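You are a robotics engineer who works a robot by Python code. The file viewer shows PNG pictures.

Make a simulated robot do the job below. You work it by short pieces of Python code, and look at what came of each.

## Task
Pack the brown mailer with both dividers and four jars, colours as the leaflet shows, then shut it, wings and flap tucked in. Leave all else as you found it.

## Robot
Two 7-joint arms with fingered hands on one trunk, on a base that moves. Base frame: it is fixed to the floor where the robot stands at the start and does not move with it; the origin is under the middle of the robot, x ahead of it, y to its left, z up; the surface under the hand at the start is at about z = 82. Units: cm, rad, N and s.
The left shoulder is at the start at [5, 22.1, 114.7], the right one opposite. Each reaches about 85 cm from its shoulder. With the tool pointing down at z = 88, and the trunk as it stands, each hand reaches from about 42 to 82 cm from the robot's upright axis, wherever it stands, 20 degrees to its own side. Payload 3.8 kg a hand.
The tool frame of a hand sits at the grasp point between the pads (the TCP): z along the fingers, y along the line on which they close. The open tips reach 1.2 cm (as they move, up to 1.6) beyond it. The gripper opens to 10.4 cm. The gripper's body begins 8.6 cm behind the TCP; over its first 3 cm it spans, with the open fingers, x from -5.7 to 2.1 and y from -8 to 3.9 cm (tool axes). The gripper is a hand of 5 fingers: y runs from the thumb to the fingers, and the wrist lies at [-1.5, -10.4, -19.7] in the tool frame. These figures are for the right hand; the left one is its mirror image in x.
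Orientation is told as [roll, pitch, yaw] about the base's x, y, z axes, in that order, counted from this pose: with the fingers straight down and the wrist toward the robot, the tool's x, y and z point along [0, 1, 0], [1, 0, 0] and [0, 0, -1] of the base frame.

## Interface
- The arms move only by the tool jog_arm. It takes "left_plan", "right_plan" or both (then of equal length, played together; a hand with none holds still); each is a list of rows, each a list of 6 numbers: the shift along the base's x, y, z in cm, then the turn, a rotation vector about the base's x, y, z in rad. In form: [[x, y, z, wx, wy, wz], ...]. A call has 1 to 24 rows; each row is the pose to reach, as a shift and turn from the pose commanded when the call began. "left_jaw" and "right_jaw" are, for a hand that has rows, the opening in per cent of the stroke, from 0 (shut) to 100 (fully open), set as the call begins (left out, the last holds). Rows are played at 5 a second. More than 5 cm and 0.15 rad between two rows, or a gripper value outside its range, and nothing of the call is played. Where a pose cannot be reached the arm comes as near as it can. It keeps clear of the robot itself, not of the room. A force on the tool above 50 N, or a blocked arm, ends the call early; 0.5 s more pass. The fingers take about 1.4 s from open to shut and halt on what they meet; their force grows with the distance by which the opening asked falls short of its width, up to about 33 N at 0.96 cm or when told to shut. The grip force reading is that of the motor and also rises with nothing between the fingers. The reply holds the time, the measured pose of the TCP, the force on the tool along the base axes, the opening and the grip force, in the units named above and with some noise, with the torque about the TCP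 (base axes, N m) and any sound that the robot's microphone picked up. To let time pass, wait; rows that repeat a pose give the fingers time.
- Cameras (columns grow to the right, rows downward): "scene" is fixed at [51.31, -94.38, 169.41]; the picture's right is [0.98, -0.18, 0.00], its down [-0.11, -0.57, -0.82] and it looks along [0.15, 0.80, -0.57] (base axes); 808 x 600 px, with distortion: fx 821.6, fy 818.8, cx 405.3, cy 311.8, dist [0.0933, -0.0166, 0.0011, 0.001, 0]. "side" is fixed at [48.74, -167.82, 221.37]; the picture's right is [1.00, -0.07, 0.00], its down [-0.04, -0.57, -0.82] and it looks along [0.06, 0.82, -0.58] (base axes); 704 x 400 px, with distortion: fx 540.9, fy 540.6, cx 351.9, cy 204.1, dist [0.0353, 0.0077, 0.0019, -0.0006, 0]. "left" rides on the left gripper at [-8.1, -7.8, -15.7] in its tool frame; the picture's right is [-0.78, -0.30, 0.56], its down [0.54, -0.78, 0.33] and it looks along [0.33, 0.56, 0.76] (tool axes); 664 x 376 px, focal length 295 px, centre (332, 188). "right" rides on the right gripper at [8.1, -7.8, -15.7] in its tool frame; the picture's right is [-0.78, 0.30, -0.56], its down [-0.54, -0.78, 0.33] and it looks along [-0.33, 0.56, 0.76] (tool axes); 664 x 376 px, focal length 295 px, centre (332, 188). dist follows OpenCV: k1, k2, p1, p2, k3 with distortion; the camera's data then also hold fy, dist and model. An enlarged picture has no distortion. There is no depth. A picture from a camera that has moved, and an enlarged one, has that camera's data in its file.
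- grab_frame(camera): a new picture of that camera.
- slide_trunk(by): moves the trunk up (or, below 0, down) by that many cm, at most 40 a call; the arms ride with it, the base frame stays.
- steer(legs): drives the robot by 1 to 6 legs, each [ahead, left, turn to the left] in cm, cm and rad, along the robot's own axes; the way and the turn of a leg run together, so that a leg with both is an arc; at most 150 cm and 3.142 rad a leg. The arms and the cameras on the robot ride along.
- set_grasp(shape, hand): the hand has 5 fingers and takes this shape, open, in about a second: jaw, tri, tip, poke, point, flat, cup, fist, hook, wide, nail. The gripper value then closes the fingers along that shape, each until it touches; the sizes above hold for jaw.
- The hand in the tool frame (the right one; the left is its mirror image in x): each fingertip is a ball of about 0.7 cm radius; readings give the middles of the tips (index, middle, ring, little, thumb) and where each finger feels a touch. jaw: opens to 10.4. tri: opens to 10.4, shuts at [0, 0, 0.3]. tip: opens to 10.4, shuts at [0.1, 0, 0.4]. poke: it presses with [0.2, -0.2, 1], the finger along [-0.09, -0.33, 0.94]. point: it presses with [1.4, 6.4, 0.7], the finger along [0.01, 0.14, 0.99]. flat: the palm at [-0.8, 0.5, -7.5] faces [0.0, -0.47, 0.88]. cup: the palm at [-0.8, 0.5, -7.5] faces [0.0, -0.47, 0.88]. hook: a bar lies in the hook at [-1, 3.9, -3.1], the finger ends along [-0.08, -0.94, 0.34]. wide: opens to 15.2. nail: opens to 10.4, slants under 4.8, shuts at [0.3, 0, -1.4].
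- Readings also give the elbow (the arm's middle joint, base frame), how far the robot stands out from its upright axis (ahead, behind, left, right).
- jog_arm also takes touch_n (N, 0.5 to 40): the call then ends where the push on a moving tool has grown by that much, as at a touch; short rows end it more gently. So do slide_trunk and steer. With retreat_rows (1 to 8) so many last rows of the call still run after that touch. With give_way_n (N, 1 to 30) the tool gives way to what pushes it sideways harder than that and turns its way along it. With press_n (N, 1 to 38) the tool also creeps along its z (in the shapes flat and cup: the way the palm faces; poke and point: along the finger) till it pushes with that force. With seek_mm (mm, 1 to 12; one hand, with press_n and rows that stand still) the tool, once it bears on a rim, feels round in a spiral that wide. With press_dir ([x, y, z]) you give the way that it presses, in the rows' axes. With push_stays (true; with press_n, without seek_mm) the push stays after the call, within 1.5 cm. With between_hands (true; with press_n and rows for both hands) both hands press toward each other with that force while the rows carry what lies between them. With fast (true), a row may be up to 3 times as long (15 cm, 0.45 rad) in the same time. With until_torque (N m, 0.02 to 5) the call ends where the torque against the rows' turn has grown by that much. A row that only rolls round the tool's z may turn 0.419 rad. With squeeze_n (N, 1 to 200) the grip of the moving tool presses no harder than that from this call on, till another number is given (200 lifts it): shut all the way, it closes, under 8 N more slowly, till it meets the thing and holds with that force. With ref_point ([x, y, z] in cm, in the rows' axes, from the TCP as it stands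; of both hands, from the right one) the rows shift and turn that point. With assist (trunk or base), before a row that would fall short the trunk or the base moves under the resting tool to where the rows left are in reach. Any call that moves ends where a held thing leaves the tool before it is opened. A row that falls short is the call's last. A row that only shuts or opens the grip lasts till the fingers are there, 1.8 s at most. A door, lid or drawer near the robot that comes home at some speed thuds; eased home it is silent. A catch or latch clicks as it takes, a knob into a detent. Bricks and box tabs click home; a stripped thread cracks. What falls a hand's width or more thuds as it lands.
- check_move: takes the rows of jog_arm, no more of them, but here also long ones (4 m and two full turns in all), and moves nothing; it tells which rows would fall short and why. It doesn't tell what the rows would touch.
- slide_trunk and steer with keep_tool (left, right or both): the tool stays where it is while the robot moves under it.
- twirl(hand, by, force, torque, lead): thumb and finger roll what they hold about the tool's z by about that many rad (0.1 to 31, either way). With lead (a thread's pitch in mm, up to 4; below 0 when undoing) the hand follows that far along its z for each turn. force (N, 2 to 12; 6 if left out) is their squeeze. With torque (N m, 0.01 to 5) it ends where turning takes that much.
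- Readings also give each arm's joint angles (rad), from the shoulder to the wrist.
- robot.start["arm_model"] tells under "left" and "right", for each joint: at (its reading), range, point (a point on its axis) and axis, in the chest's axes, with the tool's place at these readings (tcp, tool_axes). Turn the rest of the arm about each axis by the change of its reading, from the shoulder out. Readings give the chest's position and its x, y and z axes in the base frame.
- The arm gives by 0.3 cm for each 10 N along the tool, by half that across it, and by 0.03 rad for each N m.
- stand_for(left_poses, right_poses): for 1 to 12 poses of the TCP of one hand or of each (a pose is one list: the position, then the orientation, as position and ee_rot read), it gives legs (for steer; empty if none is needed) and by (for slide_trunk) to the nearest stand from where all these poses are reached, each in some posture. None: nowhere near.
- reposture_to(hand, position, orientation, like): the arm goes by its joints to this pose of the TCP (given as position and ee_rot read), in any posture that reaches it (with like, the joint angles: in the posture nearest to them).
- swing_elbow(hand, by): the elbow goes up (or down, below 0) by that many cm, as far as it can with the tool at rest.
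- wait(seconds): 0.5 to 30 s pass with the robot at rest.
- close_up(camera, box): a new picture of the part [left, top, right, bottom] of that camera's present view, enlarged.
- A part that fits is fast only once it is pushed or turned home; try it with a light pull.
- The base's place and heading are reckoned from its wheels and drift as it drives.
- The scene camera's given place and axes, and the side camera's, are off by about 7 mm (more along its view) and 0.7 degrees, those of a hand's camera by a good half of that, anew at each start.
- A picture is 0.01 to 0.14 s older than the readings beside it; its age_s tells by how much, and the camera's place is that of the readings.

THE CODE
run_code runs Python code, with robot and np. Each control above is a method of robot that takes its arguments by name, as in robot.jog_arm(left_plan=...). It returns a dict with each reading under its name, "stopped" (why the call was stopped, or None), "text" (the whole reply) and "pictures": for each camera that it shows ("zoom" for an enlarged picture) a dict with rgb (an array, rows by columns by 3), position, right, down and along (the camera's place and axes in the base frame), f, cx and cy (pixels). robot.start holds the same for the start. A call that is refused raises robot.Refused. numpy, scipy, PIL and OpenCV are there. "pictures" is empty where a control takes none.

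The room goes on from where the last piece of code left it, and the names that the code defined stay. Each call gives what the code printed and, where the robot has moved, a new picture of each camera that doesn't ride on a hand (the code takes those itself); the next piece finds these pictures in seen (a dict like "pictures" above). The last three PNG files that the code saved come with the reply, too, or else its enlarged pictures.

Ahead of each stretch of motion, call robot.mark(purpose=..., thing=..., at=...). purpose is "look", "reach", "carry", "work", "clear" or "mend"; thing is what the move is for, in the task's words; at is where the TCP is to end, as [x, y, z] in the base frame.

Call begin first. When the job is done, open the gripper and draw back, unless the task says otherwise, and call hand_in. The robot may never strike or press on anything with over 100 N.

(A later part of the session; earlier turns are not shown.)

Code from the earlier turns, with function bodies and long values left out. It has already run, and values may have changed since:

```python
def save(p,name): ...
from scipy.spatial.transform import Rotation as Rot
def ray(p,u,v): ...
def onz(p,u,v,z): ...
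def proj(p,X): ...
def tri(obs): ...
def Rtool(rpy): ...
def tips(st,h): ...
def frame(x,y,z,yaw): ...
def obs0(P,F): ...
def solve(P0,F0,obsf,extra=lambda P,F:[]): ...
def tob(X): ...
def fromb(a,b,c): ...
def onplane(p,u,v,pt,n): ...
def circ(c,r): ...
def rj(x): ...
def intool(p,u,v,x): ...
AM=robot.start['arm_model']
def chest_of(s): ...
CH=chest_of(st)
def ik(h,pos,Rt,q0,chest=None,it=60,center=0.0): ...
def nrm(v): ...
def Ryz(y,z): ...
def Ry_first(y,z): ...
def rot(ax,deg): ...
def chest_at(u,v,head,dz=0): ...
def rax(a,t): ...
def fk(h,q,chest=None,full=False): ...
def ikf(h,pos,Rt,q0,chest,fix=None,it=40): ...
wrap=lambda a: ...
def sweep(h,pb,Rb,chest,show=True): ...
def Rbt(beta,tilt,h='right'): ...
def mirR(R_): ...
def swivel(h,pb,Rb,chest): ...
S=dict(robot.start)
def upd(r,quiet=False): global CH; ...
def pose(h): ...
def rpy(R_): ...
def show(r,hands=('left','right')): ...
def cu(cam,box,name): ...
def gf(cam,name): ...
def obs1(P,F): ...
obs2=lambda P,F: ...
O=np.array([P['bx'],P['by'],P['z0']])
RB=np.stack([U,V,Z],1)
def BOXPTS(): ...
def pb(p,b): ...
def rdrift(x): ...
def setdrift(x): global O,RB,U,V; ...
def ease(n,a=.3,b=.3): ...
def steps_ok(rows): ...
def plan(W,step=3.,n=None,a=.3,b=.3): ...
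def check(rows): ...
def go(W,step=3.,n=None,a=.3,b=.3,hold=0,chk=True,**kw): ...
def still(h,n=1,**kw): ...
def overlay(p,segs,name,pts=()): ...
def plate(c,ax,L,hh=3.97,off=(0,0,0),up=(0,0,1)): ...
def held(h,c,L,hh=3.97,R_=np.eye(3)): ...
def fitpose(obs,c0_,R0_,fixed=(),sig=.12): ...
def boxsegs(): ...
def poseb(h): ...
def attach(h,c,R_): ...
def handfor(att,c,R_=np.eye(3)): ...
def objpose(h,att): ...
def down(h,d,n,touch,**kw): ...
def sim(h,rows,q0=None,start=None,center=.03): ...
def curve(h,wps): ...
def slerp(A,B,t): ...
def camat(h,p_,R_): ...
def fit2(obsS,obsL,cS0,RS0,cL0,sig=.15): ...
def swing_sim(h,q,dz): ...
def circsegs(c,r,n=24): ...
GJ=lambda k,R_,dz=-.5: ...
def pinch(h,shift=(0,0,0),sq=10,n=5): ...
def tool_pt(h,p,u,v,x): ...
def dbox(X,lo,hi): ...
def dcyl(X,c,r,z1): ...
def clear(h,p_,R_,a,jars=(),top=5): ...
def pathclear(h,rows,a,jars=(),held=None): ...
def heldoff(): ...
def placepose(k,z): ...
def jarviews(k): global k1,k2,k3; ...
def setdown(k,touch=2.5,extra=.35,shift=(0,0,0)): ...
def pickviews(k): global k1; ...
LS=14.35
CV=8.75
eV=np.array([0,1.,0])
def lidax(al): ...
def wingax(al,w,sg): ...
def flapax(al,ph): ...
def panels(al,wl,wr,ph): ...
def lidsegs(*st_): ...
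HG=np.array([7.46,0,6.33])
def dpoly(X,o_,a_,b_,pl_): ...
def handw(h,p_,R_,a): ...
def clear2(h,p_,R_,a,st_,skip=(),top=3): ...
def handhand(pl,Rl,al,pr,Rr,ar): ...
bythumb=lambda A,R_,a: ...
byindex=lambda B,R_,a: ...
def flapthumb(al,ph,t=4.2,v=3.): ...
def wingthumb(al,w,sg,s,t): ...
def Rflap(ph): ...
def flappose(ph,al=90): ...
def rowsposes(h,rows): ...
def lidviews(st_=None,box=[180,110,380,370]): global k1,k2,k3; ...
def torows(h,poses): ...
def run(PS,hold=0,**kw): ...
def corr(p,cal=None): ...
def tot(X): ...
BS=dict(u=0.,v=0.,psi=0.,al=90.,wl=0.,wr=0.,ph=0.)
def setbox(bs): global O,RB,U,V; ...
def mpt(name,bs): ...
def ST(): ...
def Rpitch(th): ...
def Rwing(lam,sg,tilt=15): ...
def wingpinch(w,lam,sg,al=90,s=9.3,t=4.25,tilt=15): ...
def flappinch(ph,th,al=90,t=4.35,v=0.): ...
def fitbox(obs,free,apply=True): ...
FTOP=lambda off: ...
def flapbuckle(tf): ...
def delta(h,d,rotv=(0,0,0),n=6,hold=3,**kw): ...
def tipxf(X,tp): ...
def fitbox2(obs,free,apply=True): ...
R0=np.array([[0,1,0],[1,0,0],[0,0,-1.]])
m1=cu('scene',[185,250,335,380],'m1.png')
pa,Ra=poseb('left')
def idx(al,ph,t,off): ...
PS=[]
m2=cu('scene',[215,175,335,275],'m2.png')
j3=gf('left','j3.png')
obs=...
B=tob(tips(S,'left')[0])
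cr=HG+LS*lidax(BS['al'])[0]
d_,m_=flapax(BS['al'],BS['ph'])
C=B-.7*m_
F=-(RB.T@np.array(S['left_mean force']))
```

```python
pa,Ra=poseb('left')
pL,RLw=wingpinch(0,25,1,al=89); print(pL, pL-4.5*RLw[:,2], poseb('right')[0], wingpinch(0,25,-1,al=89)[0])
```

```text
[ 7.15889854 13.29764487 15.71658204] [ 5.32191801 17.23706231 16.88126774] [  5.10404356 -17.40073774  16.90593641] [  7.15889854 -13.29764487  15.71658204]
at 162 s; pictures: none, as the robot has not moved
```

```python
pre=pL-4.5*RLw[:,2]
Wl=[(pa+[.7,0,2.2],Ra),(pa+[-2.8,2.5,3.8],slerp(Ra,RLw,.1)),(np.array([-2.,11.5,20]),slerp(Ra,RLw,.52)),(np.array([2.3,17.2,17.8]),slerp(Ra,RLw,.9)),(pre,RLw)]
rows=plan({'left':Wl},3.)
print(len(rows['left']),check(rows))
for (p_,R_),o in zip(rowsposes('left',rows['left']),sim('left',rows['left'])):
    print(p_.round(1),o[0].round(2),'elb',tot(fromb(*o[1])).round(0),'wr',tot(fromb(*o[2])).round(0),round(o[3],3),clear2('left',p_,R_,2.8,(89,0,0,82),top=2),clear2('left',p_,R_,2.8,(90,0,0,60),top=1))
```

```text
21 True
[ 0.2 -0.1 17.8] [ 0.15  0.55 -0.72  2.18 -1.01 -1.06  1.31] elb [-45.  19.  14.] wr [-22.  -4.  20.] 0.0 [(-0.5, 'flap', 'iDIP'), (4.31, 'lid', 'itip')] [(1.46, 'flap', 'imid')]
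[ 0.5 -0.2 18.4] [ 0.16  0.55 -0.71  2.19 -0.99 -1.06  1.28] elb [-45.  18.  14.] wr [-22.  -4.  21.] 0.0 [(-0.71, 'flap', 'idist'), (4.03, 'lid', 'itip')] [(0.83, 'flap', 'iDIP')]
[ 0.7 -0.1 19.6] [ 0.18  0.54 -0.7   2.21 -0.95 -1.06  1.25] elb [-44.  18.  14.] wr [-21.  -4.  22.] 0.0 [(-0.37, 'flap', 'itip'), (3.88, 'lid', 'itip')] [(-0.05, 'flap', 'iDIP')]
[-0.1  0.5 20.5] [ 0.15  0.56 -0.67  2.26 -0.92 -1.07  1.23] elb [-45.  19.  14.] wr [-22.  -3.  23.] 0.0 [(0.43, 'flap', 'itip'), (4.92, 'lid', 'itip')] [(0.34, 'flap', 'idist')]
[-1.5  1.5 21. ] [ 0.09  0.6  -0.63  2.34 -0.88 -1.07  1.25] elb [-46.  20.  15.] wr [-24.  -2.  24.] 0.0 [(1.28, 'flap', 'itip'), (6.35, 'lid', 'itip')] [(1.37, 'flap', 'itip')]
[-2.9  2.6 21.3] [ 0.02  0.64 -0.57  2.41 -0.83 -1.07  1.31] elb [-48.  21.  15.] wr [-26.  -1.  25.] 0.0 [(2.39, 'flap', 'itip'), (7.72, 'lid', 'itip')] [(2.73, 'flap', 'itip')]
[-3.7  4.  21.2] [-0.06  0.7  -0.48  2.47 -0.74 -1.03  1.4 ] elb [-50.  22.  16.] wr [-27.   1.  25.] 0.0 [(2.83, 'flap', 'itip'), (8.29, 'lid', 'itip')] [(3.4, 'flap', 'itip')]
[-3.8  5.7 21. ] [-0.15  0.77 -0.36  2.5  -0.64 -0.97  1.5 ] elb [-52.  24.  18.] wr [-27.   3.  25.] 0.0 [(2.77, 'flap', 'itip'), (8.26, 'lid', 'itip')] [(3.52, 'flap', 'itip')]
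[-3.6  7.5 20.7] [-0.25  0.82 -0.22  2.5  -0.53 -0.88  1.6 ] elb [-54.  25.  20.] wr [-27.   6.  26.] 0.0 [(2.82, 'flap', 'itip'), (7.88, 'lid', 'itip')] [(3.66, 'flap', 'itip')]
[-3.1  9.3 20.5] [-0.33  0.86 -0.08  2.49 -0.42 -0.78  1.69] elb [-55.  26.  21.] wr [-27.   9.  26.] 0.0 [(3.27, 'flap', 'itip'), (7.34, 'lid', 'itip')] [(4.09, 'flap', 'itip')]
[-2.4 10.8 20.2] [-0.4   0.88  0.04  2.45 -0.3  -0.68  1.74] elb [-56.  27.  22.] wr [-27.  12.  25.] 0.0 [(3.88, 'flap', 'itip'), (6.77, 'wingL', 'itip')] [(4.6, 'flap', 'itip')]
[-1.6 12.1 19.8] [-0.43  0.89  0.12  2.4  -0.17 -0.58  1.78] elb [-56.  27.  23.] wr [-26.  14.  25.] 0.0 [(4.6, 'flap', 'itip'), (5.91, 'wingL', 'itip')] [(5.26, 'flap', 'itip')]
[-0.7 13.3 19.5] [-0.45  0.91  0.18  2.34 -0.03 -0.48  1.8 ] elb [-56.  27.  23.] wr [-25.  17.  25.] 0.0 [(5.0, 'wingL', 'itip'), (5.59, 'flap', 'itip')] [(5.2, 'wingL', 'itip')]
[ 0.2 14.5 19. ] [-0.47  0.94  0.22  2.27  0.11 -0.39  1.82] elb [-56.  28.  24.] wr [-25.  19.  24.] 0.0 [(4.12, 'wingL', 'itip'), (5.67, 'wall', 'drum')] [(4.31, 'wingL', 'itip')]
[ 1.1 15.7 18.5] [-0.47  0.99  0.24  2.19  0.24 -0.29  1.84] elb [-56.  29.  25.] wr [-24.  21.  23.] 0.0 [(3.56, 'wall', 'drum'), (3.62, 'wingL', 'itip')] [(3.56, 'wall', 'drum')]
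[ 1.9 16.7 18.1] [-0.47  1.04  0.23  2.11  0.36 -0.19  1.86] elb [-55.  30.  26.] wr [-23.  23.  23.] 0.0 [(1.77, 'wall', 'drum'), (3.63, 'wingL', 'itip')] [(1.77, 'wall', 'drum')]
[ 2.6 17.4 17.7] [-0.46  1.1   0.2   2.05  0.46 -0.12  1.88] elb [-54.  30.  27.] wr [-22.  25.  22.] 0.0 [(0.46, 'wall', 'drum'), (3.8, 'wingL', 'itip')] [(0.46, 'wall', 'drum')]
[ 3.7 17.4 17.3] [-0.38  1.13  0.12  1.99  0.52 -0.07  1.89] elb [-53.  31.  28.] wr [-21.  26.  21.] 0.0 [(0.04, 'wall', 'drum'), (3.46, 'wingL', 'itip')] [(0.04, 'wall', 'drum')]
[ 4.6 17.3 17.1] [-0.31  1.16  0.04  1.94  0.57 -0.04  1.89] elb [-52.  31.  28.] wr [-20.  26.  21.] 0.0 [(-0.11, 'wall', 'drum'), (3.25, 'wingL', 'itip')] [(-0.11, 'wall', 'drum')]
[ 5.1 17.3 17. ] [-0.26  1.17 -0.01  1.92  0.61 -0.03  1.88] elb [-51.  31.  28.] wr [-20.  26.  21.] 0.0 [(-0.19, 'wall', 'drum'), (3.2, 'wingL', 'itip')] [(-0.19, 'wall', 'drum')]
[ 5.3 17.2 16.9] [-0.23  1.18 -0.04  1.9   0.64 -0.02  1.87] elb [-51.  31.  28.] wr [-19.  26.  21.] 0.0 [(-0.24, 'wall', 'drum'), (3.21, 'wingL', 'itip')] [(-0.24, 'wall', 'drum')]
at 162 s; pictures: scene, side
```

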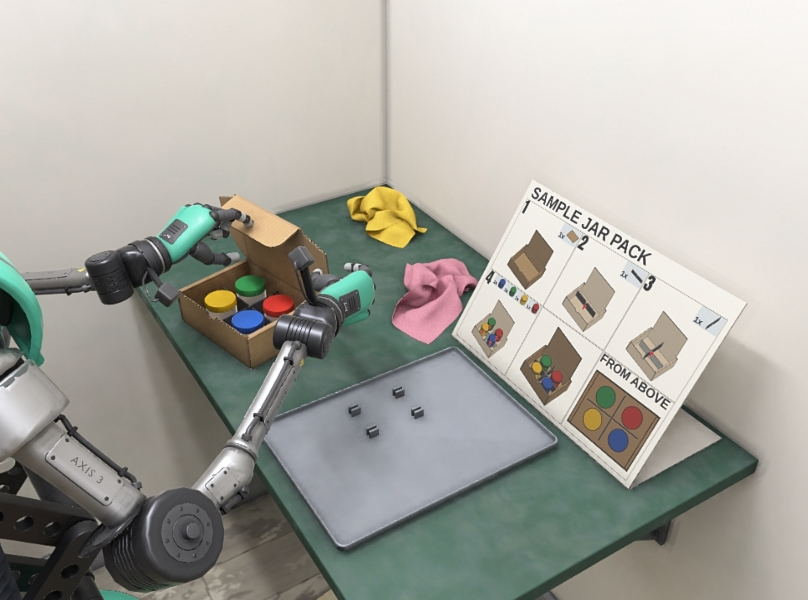

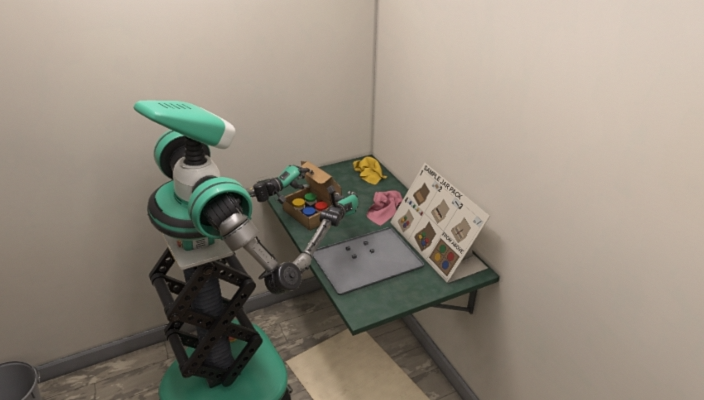

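```python
print(np.round(AM['left']['range'],2).tolist())
def swv(h,p_,R_,lab):
    print(lab,h,np.round(p_,1))
    for m,q,e in swivel(h,p_,R_,CH):
        if m>-.1: print('   m %.2f'%m,q.round(2),'elb(t)',tot(fromb(*e)).round(0))
for lam,tilt in[(25,15),(30,15),(30,30)]:
    p_,R_=wingpinch(0,lam,1,al=89,tilt=tilt); swv('left',p_-3*R_[:,2],R_,f'pre {lam} {tilt}')
p_,R_=wingpinch(45,50,1,al=89); swv('left',p_,R_,'45')
R_=Rwing(30,1); swv('left',np.array([-3.4,9.6,9.1])-R_@[0,3.5,.4],R_,'al35')
R_=Rwing(30,-1); swv('right',np.array([-3.4,-9.6,9.1])-R_@[0,3.5,.4],R_,'al35')
```

```text
[[-1.15, 2.97], [-0.4, 2.57], [-2.57, 2.57], [0.03, 2.51], [-2.86, 2.86], [-2.01, 2.01], [-3.0, 3.0]]
pre 25 15 left [ 5.9 15.9 16.5]
   m 0.62 [ 0.36  1.43 -0.8   1.89 -1.29 -0.26 -2.27] elb(t) [-47.  33.  35.]
   m 0.59 [ 0.02  1.34 -0.4   1.89 -1.24 -0.16 -2.41] elb(t) [-48.  33.  32.]
   m 0.62 [-0.16  0.98  0.    1.89  1.25 -0.17  1.1 ] elb(t) [-51.  29.  23.]
   m 0.62 [ 0.02  0.22  0.4   1.89  1.13 -0.84  0.57] elb(t) [-47.  12.  11.]
   m 0.11 [ 0.36 -0.29  0.8   1.89  0.83 -1.3   0.22] elb(t) [-37.  -1.  13.]
pre 30 15 left [ 5.7 15.8 16.5]
   m 0.39 [ 0.34  1.44 -0.8   1.96 -0.94 -0.36 -2.61] elb(t) [-47.  33.  35.]
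   m 0.21 [-0.01  1.35 -0.4   1.96 -0.84 -0.29 -2.8 ] elb(t) [-48.  33.  32.]
   m 0.55 [-0.2   0.97  0.    1.96  0.45 -0.19  1.89] elb(t) [-52.  28.  23.]
   m 0.55 [-0.01  0.14  0.4   1.96  0.99 -0.8   0.65] elb(t) [-48.  10.  11.]
   m 0.03 [ 0.34 -0.37  0.8   1.96  0.76 -1.23  0.23] elb(t) [-38.  -3.  13.]
pre 30 30 left [ 5.9 15.5 17.3]
   m 0.41 [ 0.48  1.48 -0.8   2.05  0.1  -0.38  2.59] elb(t) [-47.  34.  36.]
   m 0.46 [ 0.12  1.42 -0.4   2.05  0.22 -0.39  2.4 ] elb(t) [-48.  33.  34.]
   m 0.46 [-0.1   1.05  0.    2.05  0.6  -0.53  1.71] elb(t) [-50.  30.  25.]
   m 0.46 [ 0.12  0.09  0.4   2.05  0.64 -1.1   0.72] elb(t) [-44.   9.  11.]
   m -0.04 [ 0.48 -0.44  0.8   2.05  0.38 -1.39  0.19] elb(t) [-35.  -5.  16.]
45 left [ 4.  12.  15.7]
   m 0.15 [-0.03  1.   -0.4   2.16 -0.5  -0.82  2.85] elb(t) [-49.  28.  23.]
   m 0.35 [-0.19  0.35  0.    2.16 -0.23 -0.59  1.97] elb(t) [-53.  14.  13.]
   m -0.09 [-0.03 -0.49  0.4   2.16  0.4  -0.67  0.6 ] elb(t) [-47.  -8.  13.]
al35 left [-6.6  8.2  9.2]
   m 0.23 [-0.03  1.32 -0.8   2.19 -1.09 -0.72 -2.78] elb(t) [-49.  32.  30.]
   m 0.09 [-0.37  1.16 -0.4   2.19 -1.09 -0.56 -2.91] elb(t) [-53.  31.  27.]
   m 0.32 [-0.55  0.56  0.    2.19 -0.09 -0.16  1.96] elb(t) [-62.  19.  18.]
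   m 0.02 [-0.37 -0.38  0.4   2.19  1.07 -0.81  0.13] elb(t) [-57.  -6.  14.]
al35 right [-6.6 -8.2  9.2]
   m 0.48 [-0.19  0.08 -0.4   1.99  0.33 -0.38  1.05] elb(t) [-49. -41.  11.]
   m 0.52 [ 0.13  0.53 -0.8   1.99 -0.5  -0.43  2.34] elb(t) [-40. -52.  14.]
   m 0.15 [ 0.48  0.72 -1.2   1.99 -0.71 -0.62  2.86] elb(t) [-32. -56.  18.]
at 162 s; pictures: none, as the robot has not moved
```

```python
Wl=[(pa+[.7,0,2.2],Ra),(pa+[-2.2,2.2,3.7],slerp(Ra,RLw,.08)),(np.array([-3.,6.5,21]),slerp(Ra,RLw,.3))]
robot.mark(purpose='clear',thing='flap',at=fromb(*Wl[-1][0]).tolist())
r=go({'left':Wl},2.6)
m2=cu('scene',[215,165,335,285],'m2.png'); j2=gf('right','j2.png'); j3=gf('left','j3.png')
```

```text
t 164.5 stopped: None {"left joints allow a turn about the tool's z of": [5.236, -1.745]}
  left [-2.95  6.66 20.82] y [0.694 0.253 0.674] z [ 0.719 -0.3   -0.627] F [-0.5  0.6  0.9] gap 4.58 grip 0.1 q [-0.13  0.84 -0.34  2.48 -0.56 -0.97  1.58] elb [-44.  37.  20.]
at 164 s; pictures: scene, side, m2.png, j2.png, j3.png
```

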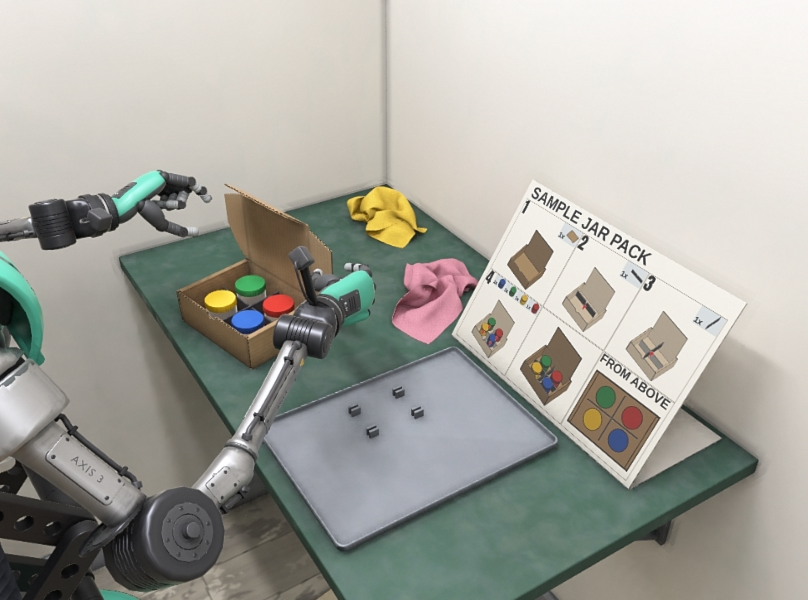

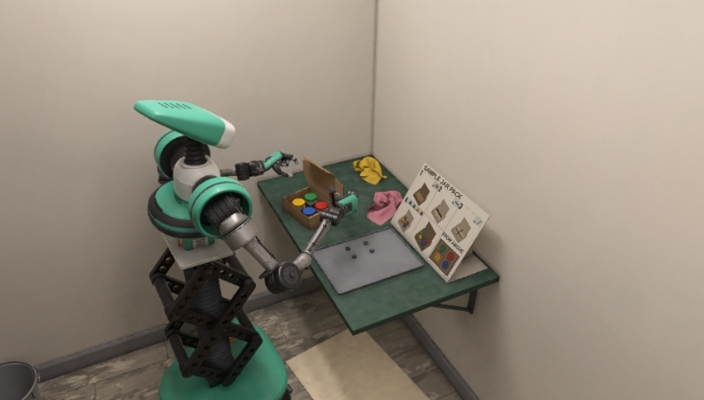

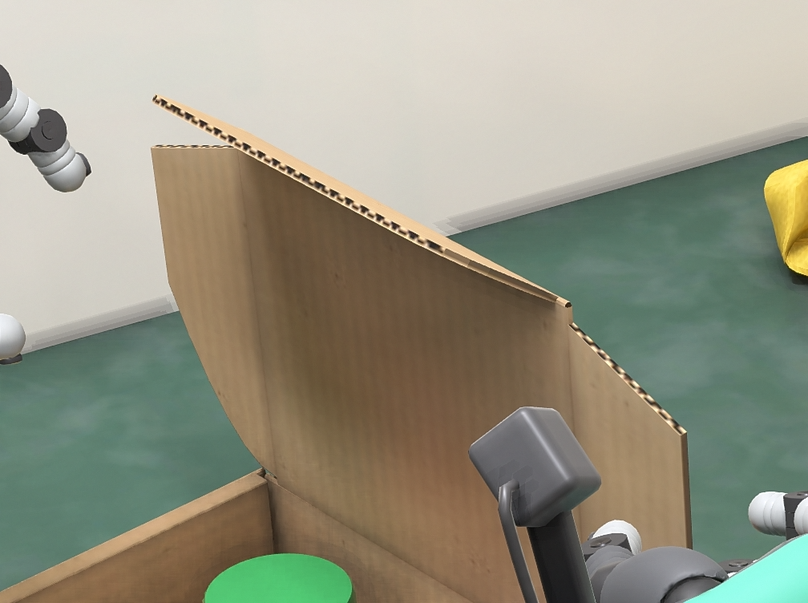

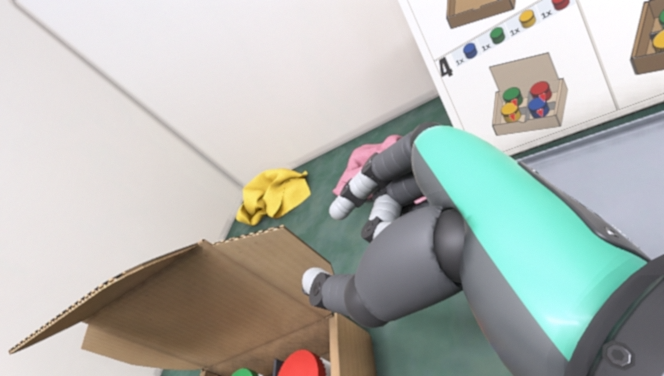

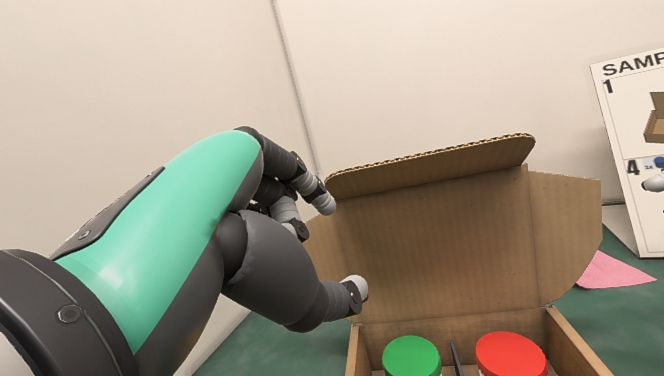

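```python
obs=[(m2,'BLt',259,468),(m2,('lid',LS,-CV),568,304),(m2,('wr',11.8,5.35),684,432),(m2,('wl',11.8,5.35),152,148),(m2,FTOP(0),300,179),(m2,FTOP(0),200,123),
(j3,('wr',11.8,5.35),601,180),(j3,('lid',LS,-CV),527,165),(j3,FTOP(0),400,160),(j3,FTOP(0),500,137),(j2,('wr',11.8,5.35),283,226),(j2,('lid',LS,-CV),203,240)]
BS['ph']=55; BS['al']=89
fitbox2(obs,['al','ph'],apply=True)
print(tot(S['left_elbow']))
```

```text
{'al': (89.78, 0.19), 'ph': (51.67, 0.7)} [ 1.4  0.3  0.2  1.2  0.3  1.   0.6 -0.6 -0.7  0.3  0.4 -0.6  0.8 -0.9
  0.   0.9 -0.8  0.  -0.6  0.2]
[-51.29  25.44  19.79]
at 164 s; pictures: none, as the robot has not moved
```

```python
SP,TP=11.3,3.7
def lamw(w): return np.interp(w,[0,10,20,40,60,75,90],[25,37,45,53,57,58,58])
def Rroll(lam,sg,roll,tilt=15): return rax(eV,np.radians(roll))@Rwing(lam,sg,tilt)
print(Rroll(25,1,30)[:,1])
def wingidx(al,w,sg,s,t,off=.8):
    d_,m_=wingax(al,w,sg); return HG+sg*CV*eV+s*lidax(al)[0]+t*d_+off*m_
seq={}
for h,sg in(('left',1),('right',-1)):
    L=[]
    p_,R_=wingpinch(0,25,sg,89.8,SP,TP); L.append(('pre',p_-4*R_[:,2],R_,2.5)); L.append(('pinch',p_,R_,.85))
    for w in(20,45,70,88): L.append((f'w{w}',*wingpinch(w,lamw(w),sg,89.8,SP,TP),.85))
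    for al,lam,a_,roll in[(89,40,4.4,0),(75,27,4.4,0),(55,25,4.4,8),(40,25,4.4,18),(27,25,4.4,30)]:
        R_=Rroll(lam,sg,roll); L.append((f'al{al}',wingidx(al,92,sg,SP,3.3)-R_@[0,a_,.38],R_,a_))
    seq[h]=L
for h in seq:
    print(h)
    for nm,p_,R_,a_ in seq[h]:
        print(nm,p_.round(1),'|',' ; '.join(f"{m:.1f} q5,6,7={q[4:].round(1)} e={tot(fromb(*e))[1:].round(0)}" for m,q,e in swivel(h,p_,R_,CH) if m>0))
print([ (a[0],handhand(a[1],a[2],a[3],b[1],b[2],b[3])) for a,b in zip(seq['left'],seq['right'])])
```

```text
[ 0.78488557  0.42261826 -0.45315389]
left
pre [ 5.6 16.2 18.8] | 0.6 q5,6,7=[-1.2 -0.3 -2.3] e=[34. 37.] ; 0.6 q5,6,7=[-1.2 -0.2 -2.4] e=[34. 35.] ; 0.6 q5,6,7=[ 0.8 -0.1  1.6] e=[31. 28.] ; 0.6 q5,6,7=[ 1.1 -0.9  0.7] e=[13. 12.] ; 0.1 q5,6,7=[ 0.8 -1.3  0.3] e=[-1. 13.]
pinch [ 7.3 12.7 17.7] | 0.2 q5,6,7=[-0.8 -0.2 -2.8] e=[33. 33.] ; 0.2 q5,6,7=[-0.3 -0.1  2.8] e=[32. 29.] ; 0.6 q5,6,7=[ 1.  -0.4  1.2] e=[25. 19.] ; 0.5 q5,6,7=[ 1.  -0.9  0.6] e=[ 8. 11.] ; 0.0 q5,6,7=[ 0.7 -1.3  0.2] e=[-4. 15.]
w20 [ 5.9 12.5 17.7] | 0.2 q5,6,7=[-0.4 -0.7  2.9] e=[30. 26.] ; 0.4 q5,6,7=[-0.  -0.6  2. ] e=[19. 14.] ; 0.1 q5,6,7=[ 0.4 -0.8  0.7] e=[-4. 12.]
w45 [ 4.5 11.6 17.7] | 0.3 q5,6,7=[-0.5 -0.9  2.7] e=[27. 21.] ; 0.3 q5,6,7=[-0.3 -0.7  1.9] e=[11. 11.]
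w70 [ 3.7 10.2 17.7] | 0.0 q5,6,7=[-0.5 -1.2  3. ] e=[30. 25.] ; 0.3 q5,6,7=[-0.5 -1.   2.7] e=[24. 18.] ; 0.3 q5,6,7=[-0.4 -0.7  1.8] e=[ 4. 11.]
w88 [ 3.4  9.1 17.7] | 0.1 q5,6,7=[-0.5 -1.2  2.9] e=[29. 24.] ; 0.3 q5,6,7=[-0.6 -1.   2.6] e=[23. 17.] ; 0.3 q5,6,7=[-0.4 -0.6  1.7] e=[ 1. 11.]
al89 [ 0.3  6.9 17.7] | 0.2 q5,6,7=[-0.5 -0.8  2.8] e=[29. 24.] ; 0.2 q5,6,7=[ 0.  -0.6  1.6] e=[12. 12.]
al75 [-2.8  7.8 16.5] | 0.1 q5,6,7=[-0.8 -0.6 -2.9] e=[34. 35.] ; 0.0 q5,6,7=[-0.8 -0.5 -3. ] e=[33. 32.] ; 0.2 q5,6,7=[-0.  -0.3  2.2] e=[26. 22.] ; 0.1 q5,6,7=[ 0.8 -1.   0.4] e=[-4. 12.]
al55 [-5.8  7.9 14.4] | 0.2 q5,6,7=[-0.7 -0.5 -2.8] e=[34. 37.] ; 0.1 q5,6,7=[-0.7 -0.5 -2.9] e=[34. 37.] ; 0.1 q5,6,7=[-0.4 -0.4  2.9] e=[32. 30.] ; 0.1 q5,6,7=[ 0.8 -1.1  0.5] e=[-3. 12.]
al40 [-7.2  7.9 12.4] | 0.1 q5,6,7=[ 0.7 -1.2  0.7] e=[-3. 12.]
al27 [-7.7  7.9 10.7] | 0.2 q5,6,7=[ 0.2 -0.4  2.8] e=[34. 38.] ; 0.2 q5,6,7=[ 0.2 -0.4  2.8] e=[34. 37.] ; 0.2 q5,6,7=[ 0.5 -0.5  2.4] e=[33. 33.] ; 0.1 q5,6,7=[ 0.6 -1.4  0.9] e=[-2. 11.]
right
pre [  5.6 -16.2  18.8] | 0.2 q5,6,7=[ 0.7 -0.9  0.6] e=[-34.  12.] ; 0.7 q5,6,7=[ 0.7 -0.6  1.1] e=[-48.  14.] ; 0.7 q5,6,7=[ 0.5 -0.4  1.8] e=[-55.  20.] ; 0.5 q5,6,7=[-0.  -0.3  2.5] e=[-57.  26.]
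pinch [  7.3 -12.7  17.7] | 0.1 q5,6,7=[ 0.6 -0.8  0.5] e=[-31.  13.] ; 0.6 q5,6,7=[ 0.7 -0.6  1.1] e=[-43.  13.] ; 0.8 q5,6,7=[ 0.4 -0.4  1.8] e=[-51.  19.] ; 0.5 q5,6,7=[-0.  -0.3  2.5] e=[-54.  25.]
w20 [  5.9 -12.5  17.7] | 0.4 q5,6,7=[-0.2 -0.6  1.6] e=[-37.  11.] ; 0.7 q5,6,7=[-0.3 -0.8  2.3] e=[-48.  15.] ; 0.3 q5,6,7=[-0.4 -0.9  2.7] e=[-52.  22.]
w45 [  4.5 -11.6  17.7] | 0.2 q5,6,7=[-0.6 -0.6  1.7] e=[-32.  12.] ; 0.6 q5,6,7=[-0.6 -0.9  2.4] e=[-44.  13.] ; 0.2 q5,6,7=[-0.5 -1.1  2.8] e=[-49.  20.]
w70 [  3.7 -10.2  17.7] | 0.0 q5,6,7=[-0.8 -0.6  1.8] e=[-28.  13.] ; 0.6 q5,6,7=[-0.7 -1.   2.4] e=[-42.  13.] ; 0.3 q5,6,7=[-0.5 -1.2  2.7] e=[-47.  19.]
w88 [ 3.4 -9.1 17.7] | 0.5 q5,6,7=[-0.7 -1.   2.4] e=[-40.  12.] ; 0.3 q5,6,7=[-0.5 -1.2  2.7] e=[-46.  18.]
al89 [ 0.3 -6.9 17.7] | 0.2 q5,6,7=[-0.1 -0.6  1.3] e=[-32.  12.] ; 0.5 q5,6,7=[-0.4 -0.8  2.2] e=[-46.  13.] ; 0.3 q5,6,7=[-0.4 -0.9  2.7] e=[-51.  20.]
al75 [-2.8 -7.8 16.5] | 0.5 q5,6,7=[ 0.3 -0.6  1.1] e=[-40.  10.] ; 0.5 q5,6,7=[-0.1 -0.5  2.1] e=[-52.  15.] ; 0.4 q5,6,7=[-0.3 -0.6  2.6] e=[-56.  22.]
al55 [-5.8 -7.9 14.4] | 0.4 q5,6,7=[ 0.4 -0.8  1.2] e=[-42.  11.] ; 0.4 q5,6,7=[ 0.1 -0.6  2. ] e=[-54.  16.] ; 0.4 q5,6,7=[-0.1 -0.6  2.5] e=[-57.  22.] ; 0.1 q5,6,7=[-0.3 -0.7  2.9] e=[-58.  28.]
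al40 [-7.2 -7.9 12.4] | 0.4 q5,6,7=[ 0.3 -0.9  1.3] e=[-42.  11.] ; 0.4 q5,6,7=[ 0.2 -0.8  2. ] e=[-54.  16.] ; 0.4 q5,6,7=[ 0.1 -0.7  2.4] e=[-57.  22.] ; 0.2 q5,6,7=[ 0.  -0.7  2.8] e=[-58.  28.]
al27 [-7.7 -7.9 10.7] | 0.4 q5,6,7=[ 0.4 -1.2  1.4] e=[-41.  11.] ; 0.4 q5,6,7=[ 0.5 -0.9  2. ] e=[-53.  16.] ; 0.4 q5,6,7=[ 0.4 -0.8  2.3] e=[-57.  23.] ; 0.4 q5,6,7=[ 0.4 -0.7  2.6] e=[-57.  29.]
[('pre', (28.4, 'ttip', 'ttip')), ('pinch', (22.8, 'ttip', 'ttip')), ('w20', (21.5, 'tIP', 'tIP')), ('w45', (18.5, 'drum', 'drum')), ('w70', (13.0, 'drum', 'drum')), ('w88', (10.4, 'drum', 'drum')), ('al89', (6.2, 'ttip', 'ttip')), ('al75', (9.6, 'ttip', 'ttip')), ('al55', (10.1, 'ttip', 'ttip')), ('al40', (10.1, 'ttip', 'ttip')), ('al27', (10.1, 'ttip', 'ttip'))]
at 164 s; pictures: none, as the robot has not moved
```

```python
def q_for(h,p_,R_,q3,q0):
    q0=np.array(q0,float); q0[2]=q3
    q,pts=ikf(h,fromb(*p_),RB@R_,q0,CH,fix=2); return q,pts
preL=seq['left'][0]
qa=np.array(S['left_joint angles'])
for q3 in(.2,.3,.4):
    qb,pts=q_for('left',preL[1],preL[2],q3,[0,.3,.3,1.9,1.1,-.7,.8]); print(q3,qb.round(2),tot(pts[3]))
qb,pts=q_for('left',preL[1],preL[2],.3,[0,.3,.3,1.9,1.1,-.7,.8])
for s in np.linspace(0,1,11):
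    p_,R_,pts,_=fk('left',qa+(qb-qa)*s,CH,True); pb_=RB.T@(p_-O); Rb_=RB.T@R_
    print(pb_.round(1),Rb_[:,1].round(2),Rb_[:,2].round(2),tot(pts[3]).round(0),tot(pts[5]).round(0),clear2('left',pb_,Rb_,2.9,ST(),top=2))
def simseq(h,L,q0):
    q=np.array(q0); 
    for (n0,p0_,R0b,_),(n1,p1_,R1b,_) in zip(L,L[1:]):
        rows=[np.r_[RB@(p1_-p0_)*s,Rot.from_matrix(RB@slerp(R0b,R1b,s)@(RB@R0b).T).as_rotvec()] for s in np.linspace(.2,1,5)]
        o=sim(h,rows,q,(fromb(*p0_),RB@R0b))[-1]; q=o[0]; print(n1,q.round(2),tot(fromb(*o[1])).round(0),round(o[3],3))
L=list(seq['left'][:7])
for al in(75,55,40,27):
    R_=Rroll(27,1,0); L.append((f'al{al}',wingidx(al,92,1,SP,3.3)-R_@[0,4.4,.38],R_,4.4))
simseq('left',L,qb)
simseq('right',seq['right'],S['right_joint angles'])
```

```text
0.2 [-0.14  0.71  0.2   1.94  1.24 -0.47  0.92] [-51.42  23.83  17.91]
0.3 [-0.06  0.47  0.3   1.94  1.19 -0.67  0.77] [-49.97  18.61  14.11]
0.4 [ 0.02  0.26  0.4   1.94  1.11 -0.85  0.66] [-47.63  13.42  11.84]
[-2.9  6.5 20.8] [0.69 0.25 0.67] [ 0.72 -0.3  -0.63] [-51.  25.  19.] [-26.   5.  26.] [(3.24, 'flap', 'itip'), (7.39, 'lid', 'itip')]
[-1.5  7.4 18.7] [0.76 0.27 0.59] [ 0.65 -0.32 -0.69] [-51.  25.  19.] [-25.   6.  25.] [(2.77, 'flap', 'iDIP'), (5.66, 'lid', 'itip')]
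[-0.4  8.1 17. ] [0.81 0.29 0.51] [ 0.58 -0.36 -0.73] [-51.  24.  18.] [-23.   8.  25.] [(2.87, 'flap', 'iPIP'), (4.42, 'lid', 'itip')]
[ 0.5  8.8 15.7] [0.85 0.31 0.42] [ 0.52 -0.41 -0.75] [-51.  24.  18.] [-22.  10.  25.] [(3.33, 'flap', 'iPIP'), (3.38, 'wingL', 'itip')]
[ 1.3  9.4 14.8] [0.88 0.33 0.34] [ 0.46 -0.48 -0.75] [-51.  23.  17.] [-21.  12.  25.] [(2.39, 'wingL', 'iDIP'), (2.83, 'lid', 'itip')]
[ 2.1 10.  14.5] [0.9  0.34 0.26] [ 0.42 -0.55 -0.72] [-51.  22.  16.] [-20.  14.  25.] [(1.5, 'wingL', 'iDIP'), (2.48, 'lid', 'itip')]
[ 2.8 10.7 14.6] [0.92 0.36 0.19] [ 0.38 -0.63 -0.67] [-50.  22.  16.] [-19.  16.  25.] [(0.68, 'wingL', 'iDIP'), (2.47, 'lid', 'itip')]
[ 3.5 11.5 15.1] [0.92 0.37 0.13] [ 0.37 -0.71 -0.6 ] [-50.  21.  15.] [-19.  18.  24.] [(-0.11, 'wingL', 'iDIP'), (2.92, 'lid', 'itip')]
[ 4.2 12.7 16.1] [0.92 0.38 0.08] [ 0.37 -0.78 -0.5 ] [-50.  20.  15.] [-18.  21.  24.] [(-0.64, 'wingL', 'idist'), (3.92, 'lid', 'itip')]
[ 5.  14.2 17.3] [0.92 0.4  0.03] [ 0.38 -0.84 -0.39] [-50.  19.  15.] [-19.  23.  23.] [(0.22, 'wingL', 'itip'), (3.06, 'wall', 'drum')]
[ 5.6 16.2 18.8] [ 0.91  0.42 -0.  ] [ 0.41 -0.88 -0.26] [-50.  19.  14.] [-19.  25.  22.] [(0.75, 'wall', 'drum'), (2.45, 'wingL', 'itip')]
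pinch [ 0.    0.44  0.19  1.91  1.06 -0.63  0.84] [-48.  18.  14.] 0.0
w20 [-0.07  0.04  0.21  2.12  0.3  -0.65  1.2 ] [-49.   6.  11.] 0.0
w45 [-0.12 -0.15  0.15  2.2  -0.07 -0.62  1.35] [-50.   0.  11.] 0.0
w70 [-0.15 -0.2   0.07  2.22 -0.3  -0.61  1.51] [-51.  -1.  11.] 0.0
w88 [-0.16 -0.15  0.01  2.22 -0.41 -0.63  1.65] [-51.  -0.  11.] 0.0
al89 [-0.25  0.26  0.01  2.28  0.06 -0.59  1.61] [-55.  12.  12.] 0.0
al75 [-0.39  0.61  0.08  2.27  0.46 -0.37  1.54] [-57.  21.  17.] 0.0
al55 [-0.52  0.55  0.09  2.29  0.47 -0.28  1.45] [-61.  19.  18.] 0.0
al40 [-0.58  0.53  0.06  2.25  0.49 -0.19  1.37] [-62.  18.  18.] 0.0
al27 [-0.6   0.52  0.03  2.19  0.52 -0.11  1.32] [-63.  18.  18.] 0.0
pinch [ 0.49  0.38 -0.59  1.69  0.59 -0.46  1.38] [-30. -48.  16.] 0.0
w20 [ 0.19 -0.04 -0.39  1.85 -0.19 -0.62  1.6 ] [-38. -37.  11.] 0.0
w45 [ 0.09 -0.19 -0.42  1.88 -0.57 -0.65  1.78] [-42. -32.  11.] 0.0
w70 [ 0.07 -0.2  -0.49  1.87 -0.77 -0.7   1.96] [-42. -32.  12.] 0.0
w88 [ 0.11 -0.16 -0.56  1.86 -0.82 -0.76  2.06] [-41. -33.  11.] 0.0
al89 [ 0.16  0.12 -0.61  1.98 -0.32 -0.69  1.87] [-39. -41.  11.] 0.0
al75 [ 0.2   0.39 -0.63  2.04  0.07 -0.55  1.74] [-38. -48.  13.] 0.0
al55 [ 0.14  0.44 -0.62  2.12  0.21 -0.66  1.69] [-39. -50.  13.] 0.0
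al40 [ 0.14  0.42 -0.6   2.14  0.3  -0.84  1.69] [-39. -50.  13.] 0.0
al27 [ 0.2   0.39 -0.59  2.1   0.43 -1.05  1.71] [-37. -48.  13.] 0.0
at 164 s; pictures: none, as the robot has not moved
```

```python
def jpath(h,qa,qb,a_,st_,verbose=False):
    out=[]
    for s in np.linspace(0,1,21):
        p_,R_,pts,_=fk(h,qa+(qb-qa)*s,CH,True); pb_=RB.T@(p_-O); Rb_=RB.T@R_
        c=[x for x in clear2(h,pb_,Rb_,a_,st_,top=5) if x[1] not in('wall',)][0]
        out.append((c,pb_.round(1),tot(pts[3]).round(0),tot(pts[5]).round(0)))
        if verbose: print(out[-1])
    return min(out,key=lambda x:x[0][0]),max(o[2][1] for o in out),max(o[3][1] for o in out)
for P_ in([0,17,19.5],[2,17.2,19.3],[1,16.5,19.5]):
  for lam in(25,32):
    R_=Rwing(lam,1); qb,pts=q_for('left',np.array(P_),R_,.28,[0,.3,.3,1.9,1.1,-.7,.8])
    print(P_,lam,qb.round(2),tot(pts[3]).round(0),jpath('left',qa,qb,2.9,ST()))
```

```text
Traceback (most recent call last):
  File "code112", line 13, in <module>
    print(P_,lam,qb.round(2),tot(pts[3]).round(0),jpath('left',qa,qb,2.9,ST()))
                 ^^^^^^^^
AttributeError: 'NoneType' object has no attribute 'round'
at 164 s; pictures: none, as the robot has not moved
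```

```python
def q_z(h,p_,R_,ez,q0):
    q,pts=ikf(h,fromb(*p_),RB@R_,q0,CH)
    if q is None: return None,None
    q,_=swing_sim(h,q,ez-tob(pts[3])[2]); q,pts=ikf(h,fromb(*p_),RB@R_,q,CH); return q,pts
for P_ in([0,17,19.5],[2,17.2,19.3],[1,16.5,19.5]):
  for lam in(25,32):
    R_=Rwing(lam,1); qb,pts=q_z('left',np.array(P_),R_,15.5,[-.1,.5,.25,2.,1.0,-.6,.9])
    print(P_,lam,qb.round(2),tot(pts[3]).round(0),jpath('left',qa,qb,2.9,ST()))
```

```text
[0, 17, 19.5] 25 [-0.31  0.5   0.41  2.13  1.25 -0.62  0.8 ] [-56.  19.  16.] (((3.15, 'flap', 'iDIP'), array([-2.5,  6.8, 19.7]), array([-51.,  25.,  19.]), array([-26.,   5.,  26.])), np.float64(25.0), np.float64(25.0))
[0, 17, 19.5] 32 [-0.35  0.48  0.38  2.21  0.95 -0.55  1.07] [-57.  18.  16.] (((3.07, 'flap', 'iDIP'), array([-2.3,  6.9, 19.3]), array([-52.,  25.,  19.]), array([-26.,   6.,  26.])), np.float64(25.0), np.float64(22.0))
[2, 17.2, 19.3] 25 [-0.23  0.53  0.37  2.06  1.25 -0.62  0.8 ] [-54.  20.  16.] (((2.36, 'wingL', 'itip'), array([ 1.3, 13.8, 17. ]), array([-54.,  21.,  16.]), array([-22.,  22.,  24.])), np.float64(25.0), np.float64(25.0))
[2, 17.2, 19.3] 32 [-0.28  0.51  0.34  2.14  0.95 -0.54  1.09] [-55.  19.  15.] (((2.42, 'wingL', 'itip'), array([ 1.4, 13.8, 17.8]), array([-55.,  20.,  16.]), array([-23.,  20.,  24.])), np.float64(25.0), np.float64(23.0))
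[1, 16.5, 19.5] 25 [-0.27  0.52  0.37  2.11  1.22 -0.61  0.83] [-55.  20.  16.] (((3.09, 'wingL', 'iDIP'), array([ 0.3, 12.3, 16.6]), array([-54.,  21.,  16.]), array([-22.,  20.,  24.])), np.float64(25.0), np.float64(25.0))
[1, 16.5, 19.5] 32 [-0.31  0.5   0.34  2.19  0.91 -0.54  1.12] [-56.  19.  16.] (((3.0, 'flap', 'iDIP'), array([-2.2,  6.9, 19.3]), array([-52.,  25.,  19.]), array([-25.,   6.,  26.])), np.float64(25.0), np.float64(22.0))
at 164 s; pictures: none, as the robot has not moved
```

```python
P_=np.array([1,16.8,19.3]); R_=Rwing(25,1); qb,pts=q_z('left',P_,R_,16.,[-.1,.5,.25,2.,1.0,-.6,.9])
print(qb.round(2),tot(pts[3]),jpath('left',qa,qb,2.9,ST()))
rpy=Rot.from_matrix(RB@R_@R0.T).as_euler('xyz'); assert np.allclose(Rtool(rpy),RB@R_,atol=1e-6)
robot.mark(purpose='reach',thing='left wing',at=fromb(*wingpinch(0,25,1,89.8,SP,TP)[0]).tolist())
r=robot.reposture_to(hand='left',position=fromb(*P_).tolist(),orientation=rpy.tolist(),like=qb.tolist()); upd(r,True); show(r)
print(tot(S['left_elbow']))
lidviews(ST(),[150,130,400,380])
```

```text
[-0.28  0.55  0.37  2.1   1.24 -0.59  0.83] [-55.33  20.12  15.99] (((3.14, 'flap', 'iDIP'), array([-2.5,  6.8, 19.7]), array([-51.,  25.,  19.]), array([-26.,   5.,  26.])), np.float64(25.0), np.float64(25.0))
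t 167.3 stopped: None {}
  left [ 1.07 16.82 19.34] y [ 0.907  0.422 -0.004] z [ 0.407 -0.877 -0.255] F [0.1 0.  0.9] gap 4.59 grip 0.1 q [-0.36  0.71  0.34  2.1   1.27 -0.44  0.93] elb [-49.  37.  19.]
  right [  5.16 -17.38  16.88] y [ 0.912 -0.409  0.003] z [ 0.396  0.88  -0.263] F [ 0.4 -0.1  0. ] gap 3.55 grip 0.0 q [ 0.48  0.61 -0.64  1.76  0.74 -0.36  1.4 ] elb [-42. -44.  18.]
[-56.35  23.75  19.11]
at 167 s; pictures: scene, side, k1.png, k2.png, k3.png
```

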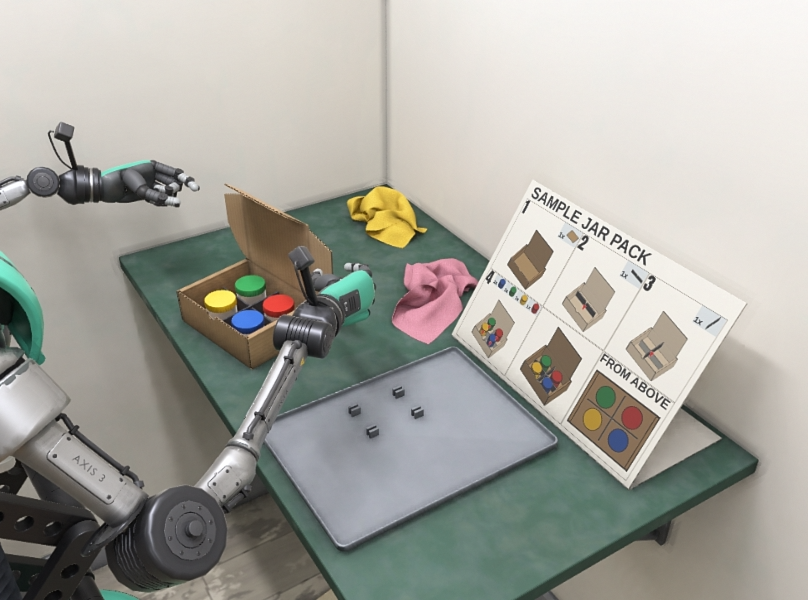

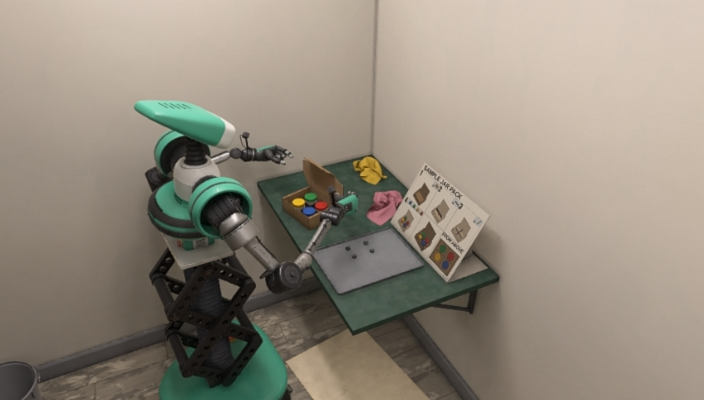

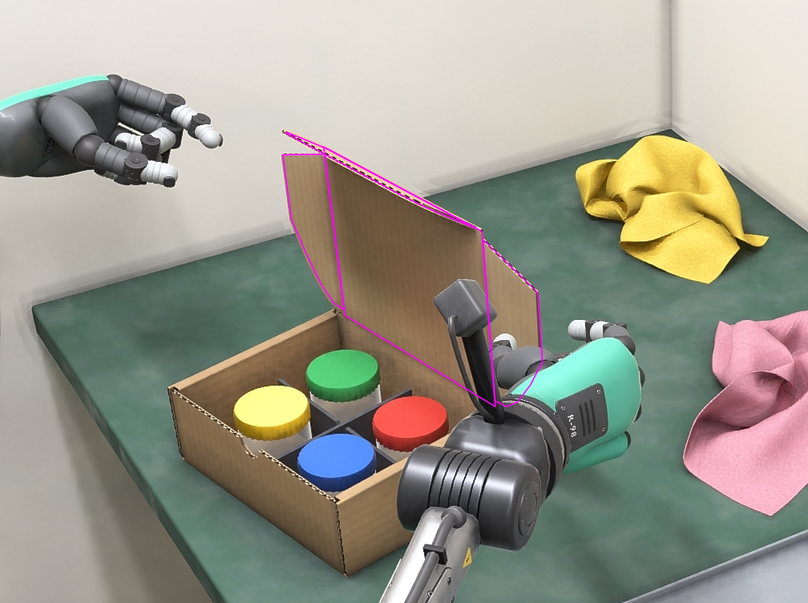

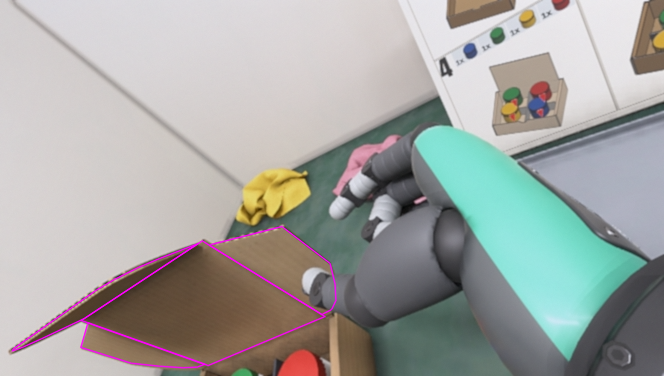

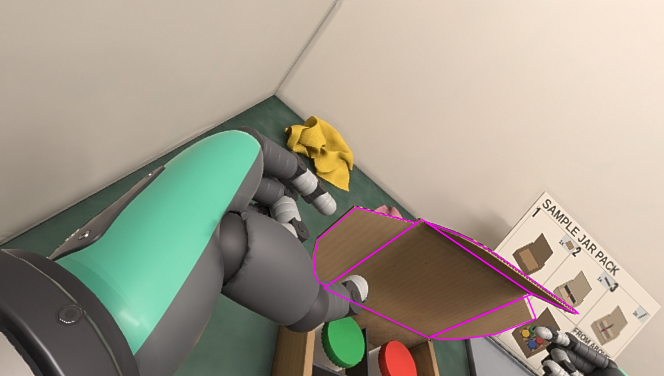

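```python
PL=wingpinch(0,25,1,89.8,SP,TP); PR=wingpinch(0,25,-1,89.8,SP,TP)
Wb={'left':[(np.array([4.2,16.2,18.7]),PL[1]),(np.array([6.3,14.7,18.1]),PL[1]),PL],'right':[(np.array([6.3,-15.2,17.8]),PR[1]),PR]}
rows=plan(Wb,1.8); print(len(rows['left']),check(rows))
for h,a_ in(('left',2.9),('right',2.4)):
    for (p_,R_),o in zip(rowsposes(h,rows[h]),sim(h,rows[h])):
        print(p_.round(1),o[0].round(2),'elb',tot(fromb(*o[1])).round(0),'wr',tot(fromb(*o[2])).round(0),[x for x in clear2(h,p_,R_,a_,ST(),top=3) if x[1]!='wall'][:1])
```

```text
7 True
[ 1.5 16.8 19.3] [-0.33  0.71  0.32  2.09  1.27 -0.45  0.93] elb [-56.  24.  19.] wr [-23.  25.  23.] [(4.02, 'wingL', 'itip')]
[ 2.6 16.8 19.1] [-0.28  0.72  0.29  2.05  1.26 -0.45  0.93] elb [-55.  24.  19.] wr [-22.  25.  23.] [(3.27, 'wingL', 'itip')]
[ 4.2 16.2 18.7] [-0.2   0.72  0.23  2.    1.23 -0.45  0.94] elb [-53.  24.  18.] wr [-20.  25.  22.] [(2.24, 'wingL', 'itip')]
[ 5.5 15.3 18.3] [-0.13  0.7   0.17  1.96  1.18 -0.45  0.96] elb [-51.  24.  18.] wr [-19.  24.  22.] [(1.46, 'wingL', 'itip')]
[ 6.7 14.2 18. ] [-0.07  0.68  0.12  1.92  1.13 -0.46  0.98] elb [-50.  23.  17.] wr [-17.  24.  22.] [(1.59, 'wingL', 'itip')]
[ 7.2 13.1 17.8] [-0.03  0.65  0.09  1.91  1.08 -0.47  1.01] elb [-49.  23.  16.] wr [-17.  23.  21.] [(1.56, 'wingL', 'mid')]
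[ 7.3 12.7 17.7] [-0.03  0.64  0.08  1.91  1.06 -0.47  1.02] elb [-49.  22.  16.] wr [-16.  22.  21.] [(1.16, 'wingL', 'mid')]
[  5.3 -17.2  17. ] [ 0.49  0.59 -0.63  1.75  0.73 -0.37  1.4 ] elb [-31. -53.  18.] wr [ -5. -33.  21.] [(2.9, 'wingR', 'itip')]
[  5.6 -16.6  17.4] [ 0.48  0.56 -0.62  1.75  0.7  -0.4   1.4 ] elb [-31. -52.  17.] wr [ -5. -32.  21.] [(2.36, 'wingR', 'itip')]
[  6.1 -15.7  17.7] [ 0.49  0.51 -0.6   1.74  0.66 -0.42  1.41] elb [-30. -51.  17.] wr [ -5. -31.  21.] [(1.62, 'wingR', 'itip')]
[  6.5 -14.7  17.8] [ 0.49  0.47 -0.6   1.73  0.63 -0.44  1.41] elb [-30. -50.  16.] wr [ -4. -30.  21.] [(1.06, 'wingR', 'itip')]
[  6.9 -13.7  17.8] [ 0.5   0.43 -0.6   1.71  0.61 -0.45  1.4 ] elb [-30. -49.  16.] wr [ -4. -29.  21.] [(0.98, 'wingR', 'itip')]
[  7.2 -13.   17.7] [ 0.5   0.4  -0.6   1.69  0.59 -0.46  1.4 ] elb [-30. -48.  16.] wr [ -4. -28.  21.] [(1.23, 'wingR', 'itip')]
[  7.3 -12.7  17.7] [ 0.5   0.39 -0.6   1.69  0.58 -0.46  1.4 ] elb [-30. -48.  16.] wr [ -4. -28.  21.] [(1.21, 'wingR', 'mid')]
at 167 s; pictures: scene, side
```

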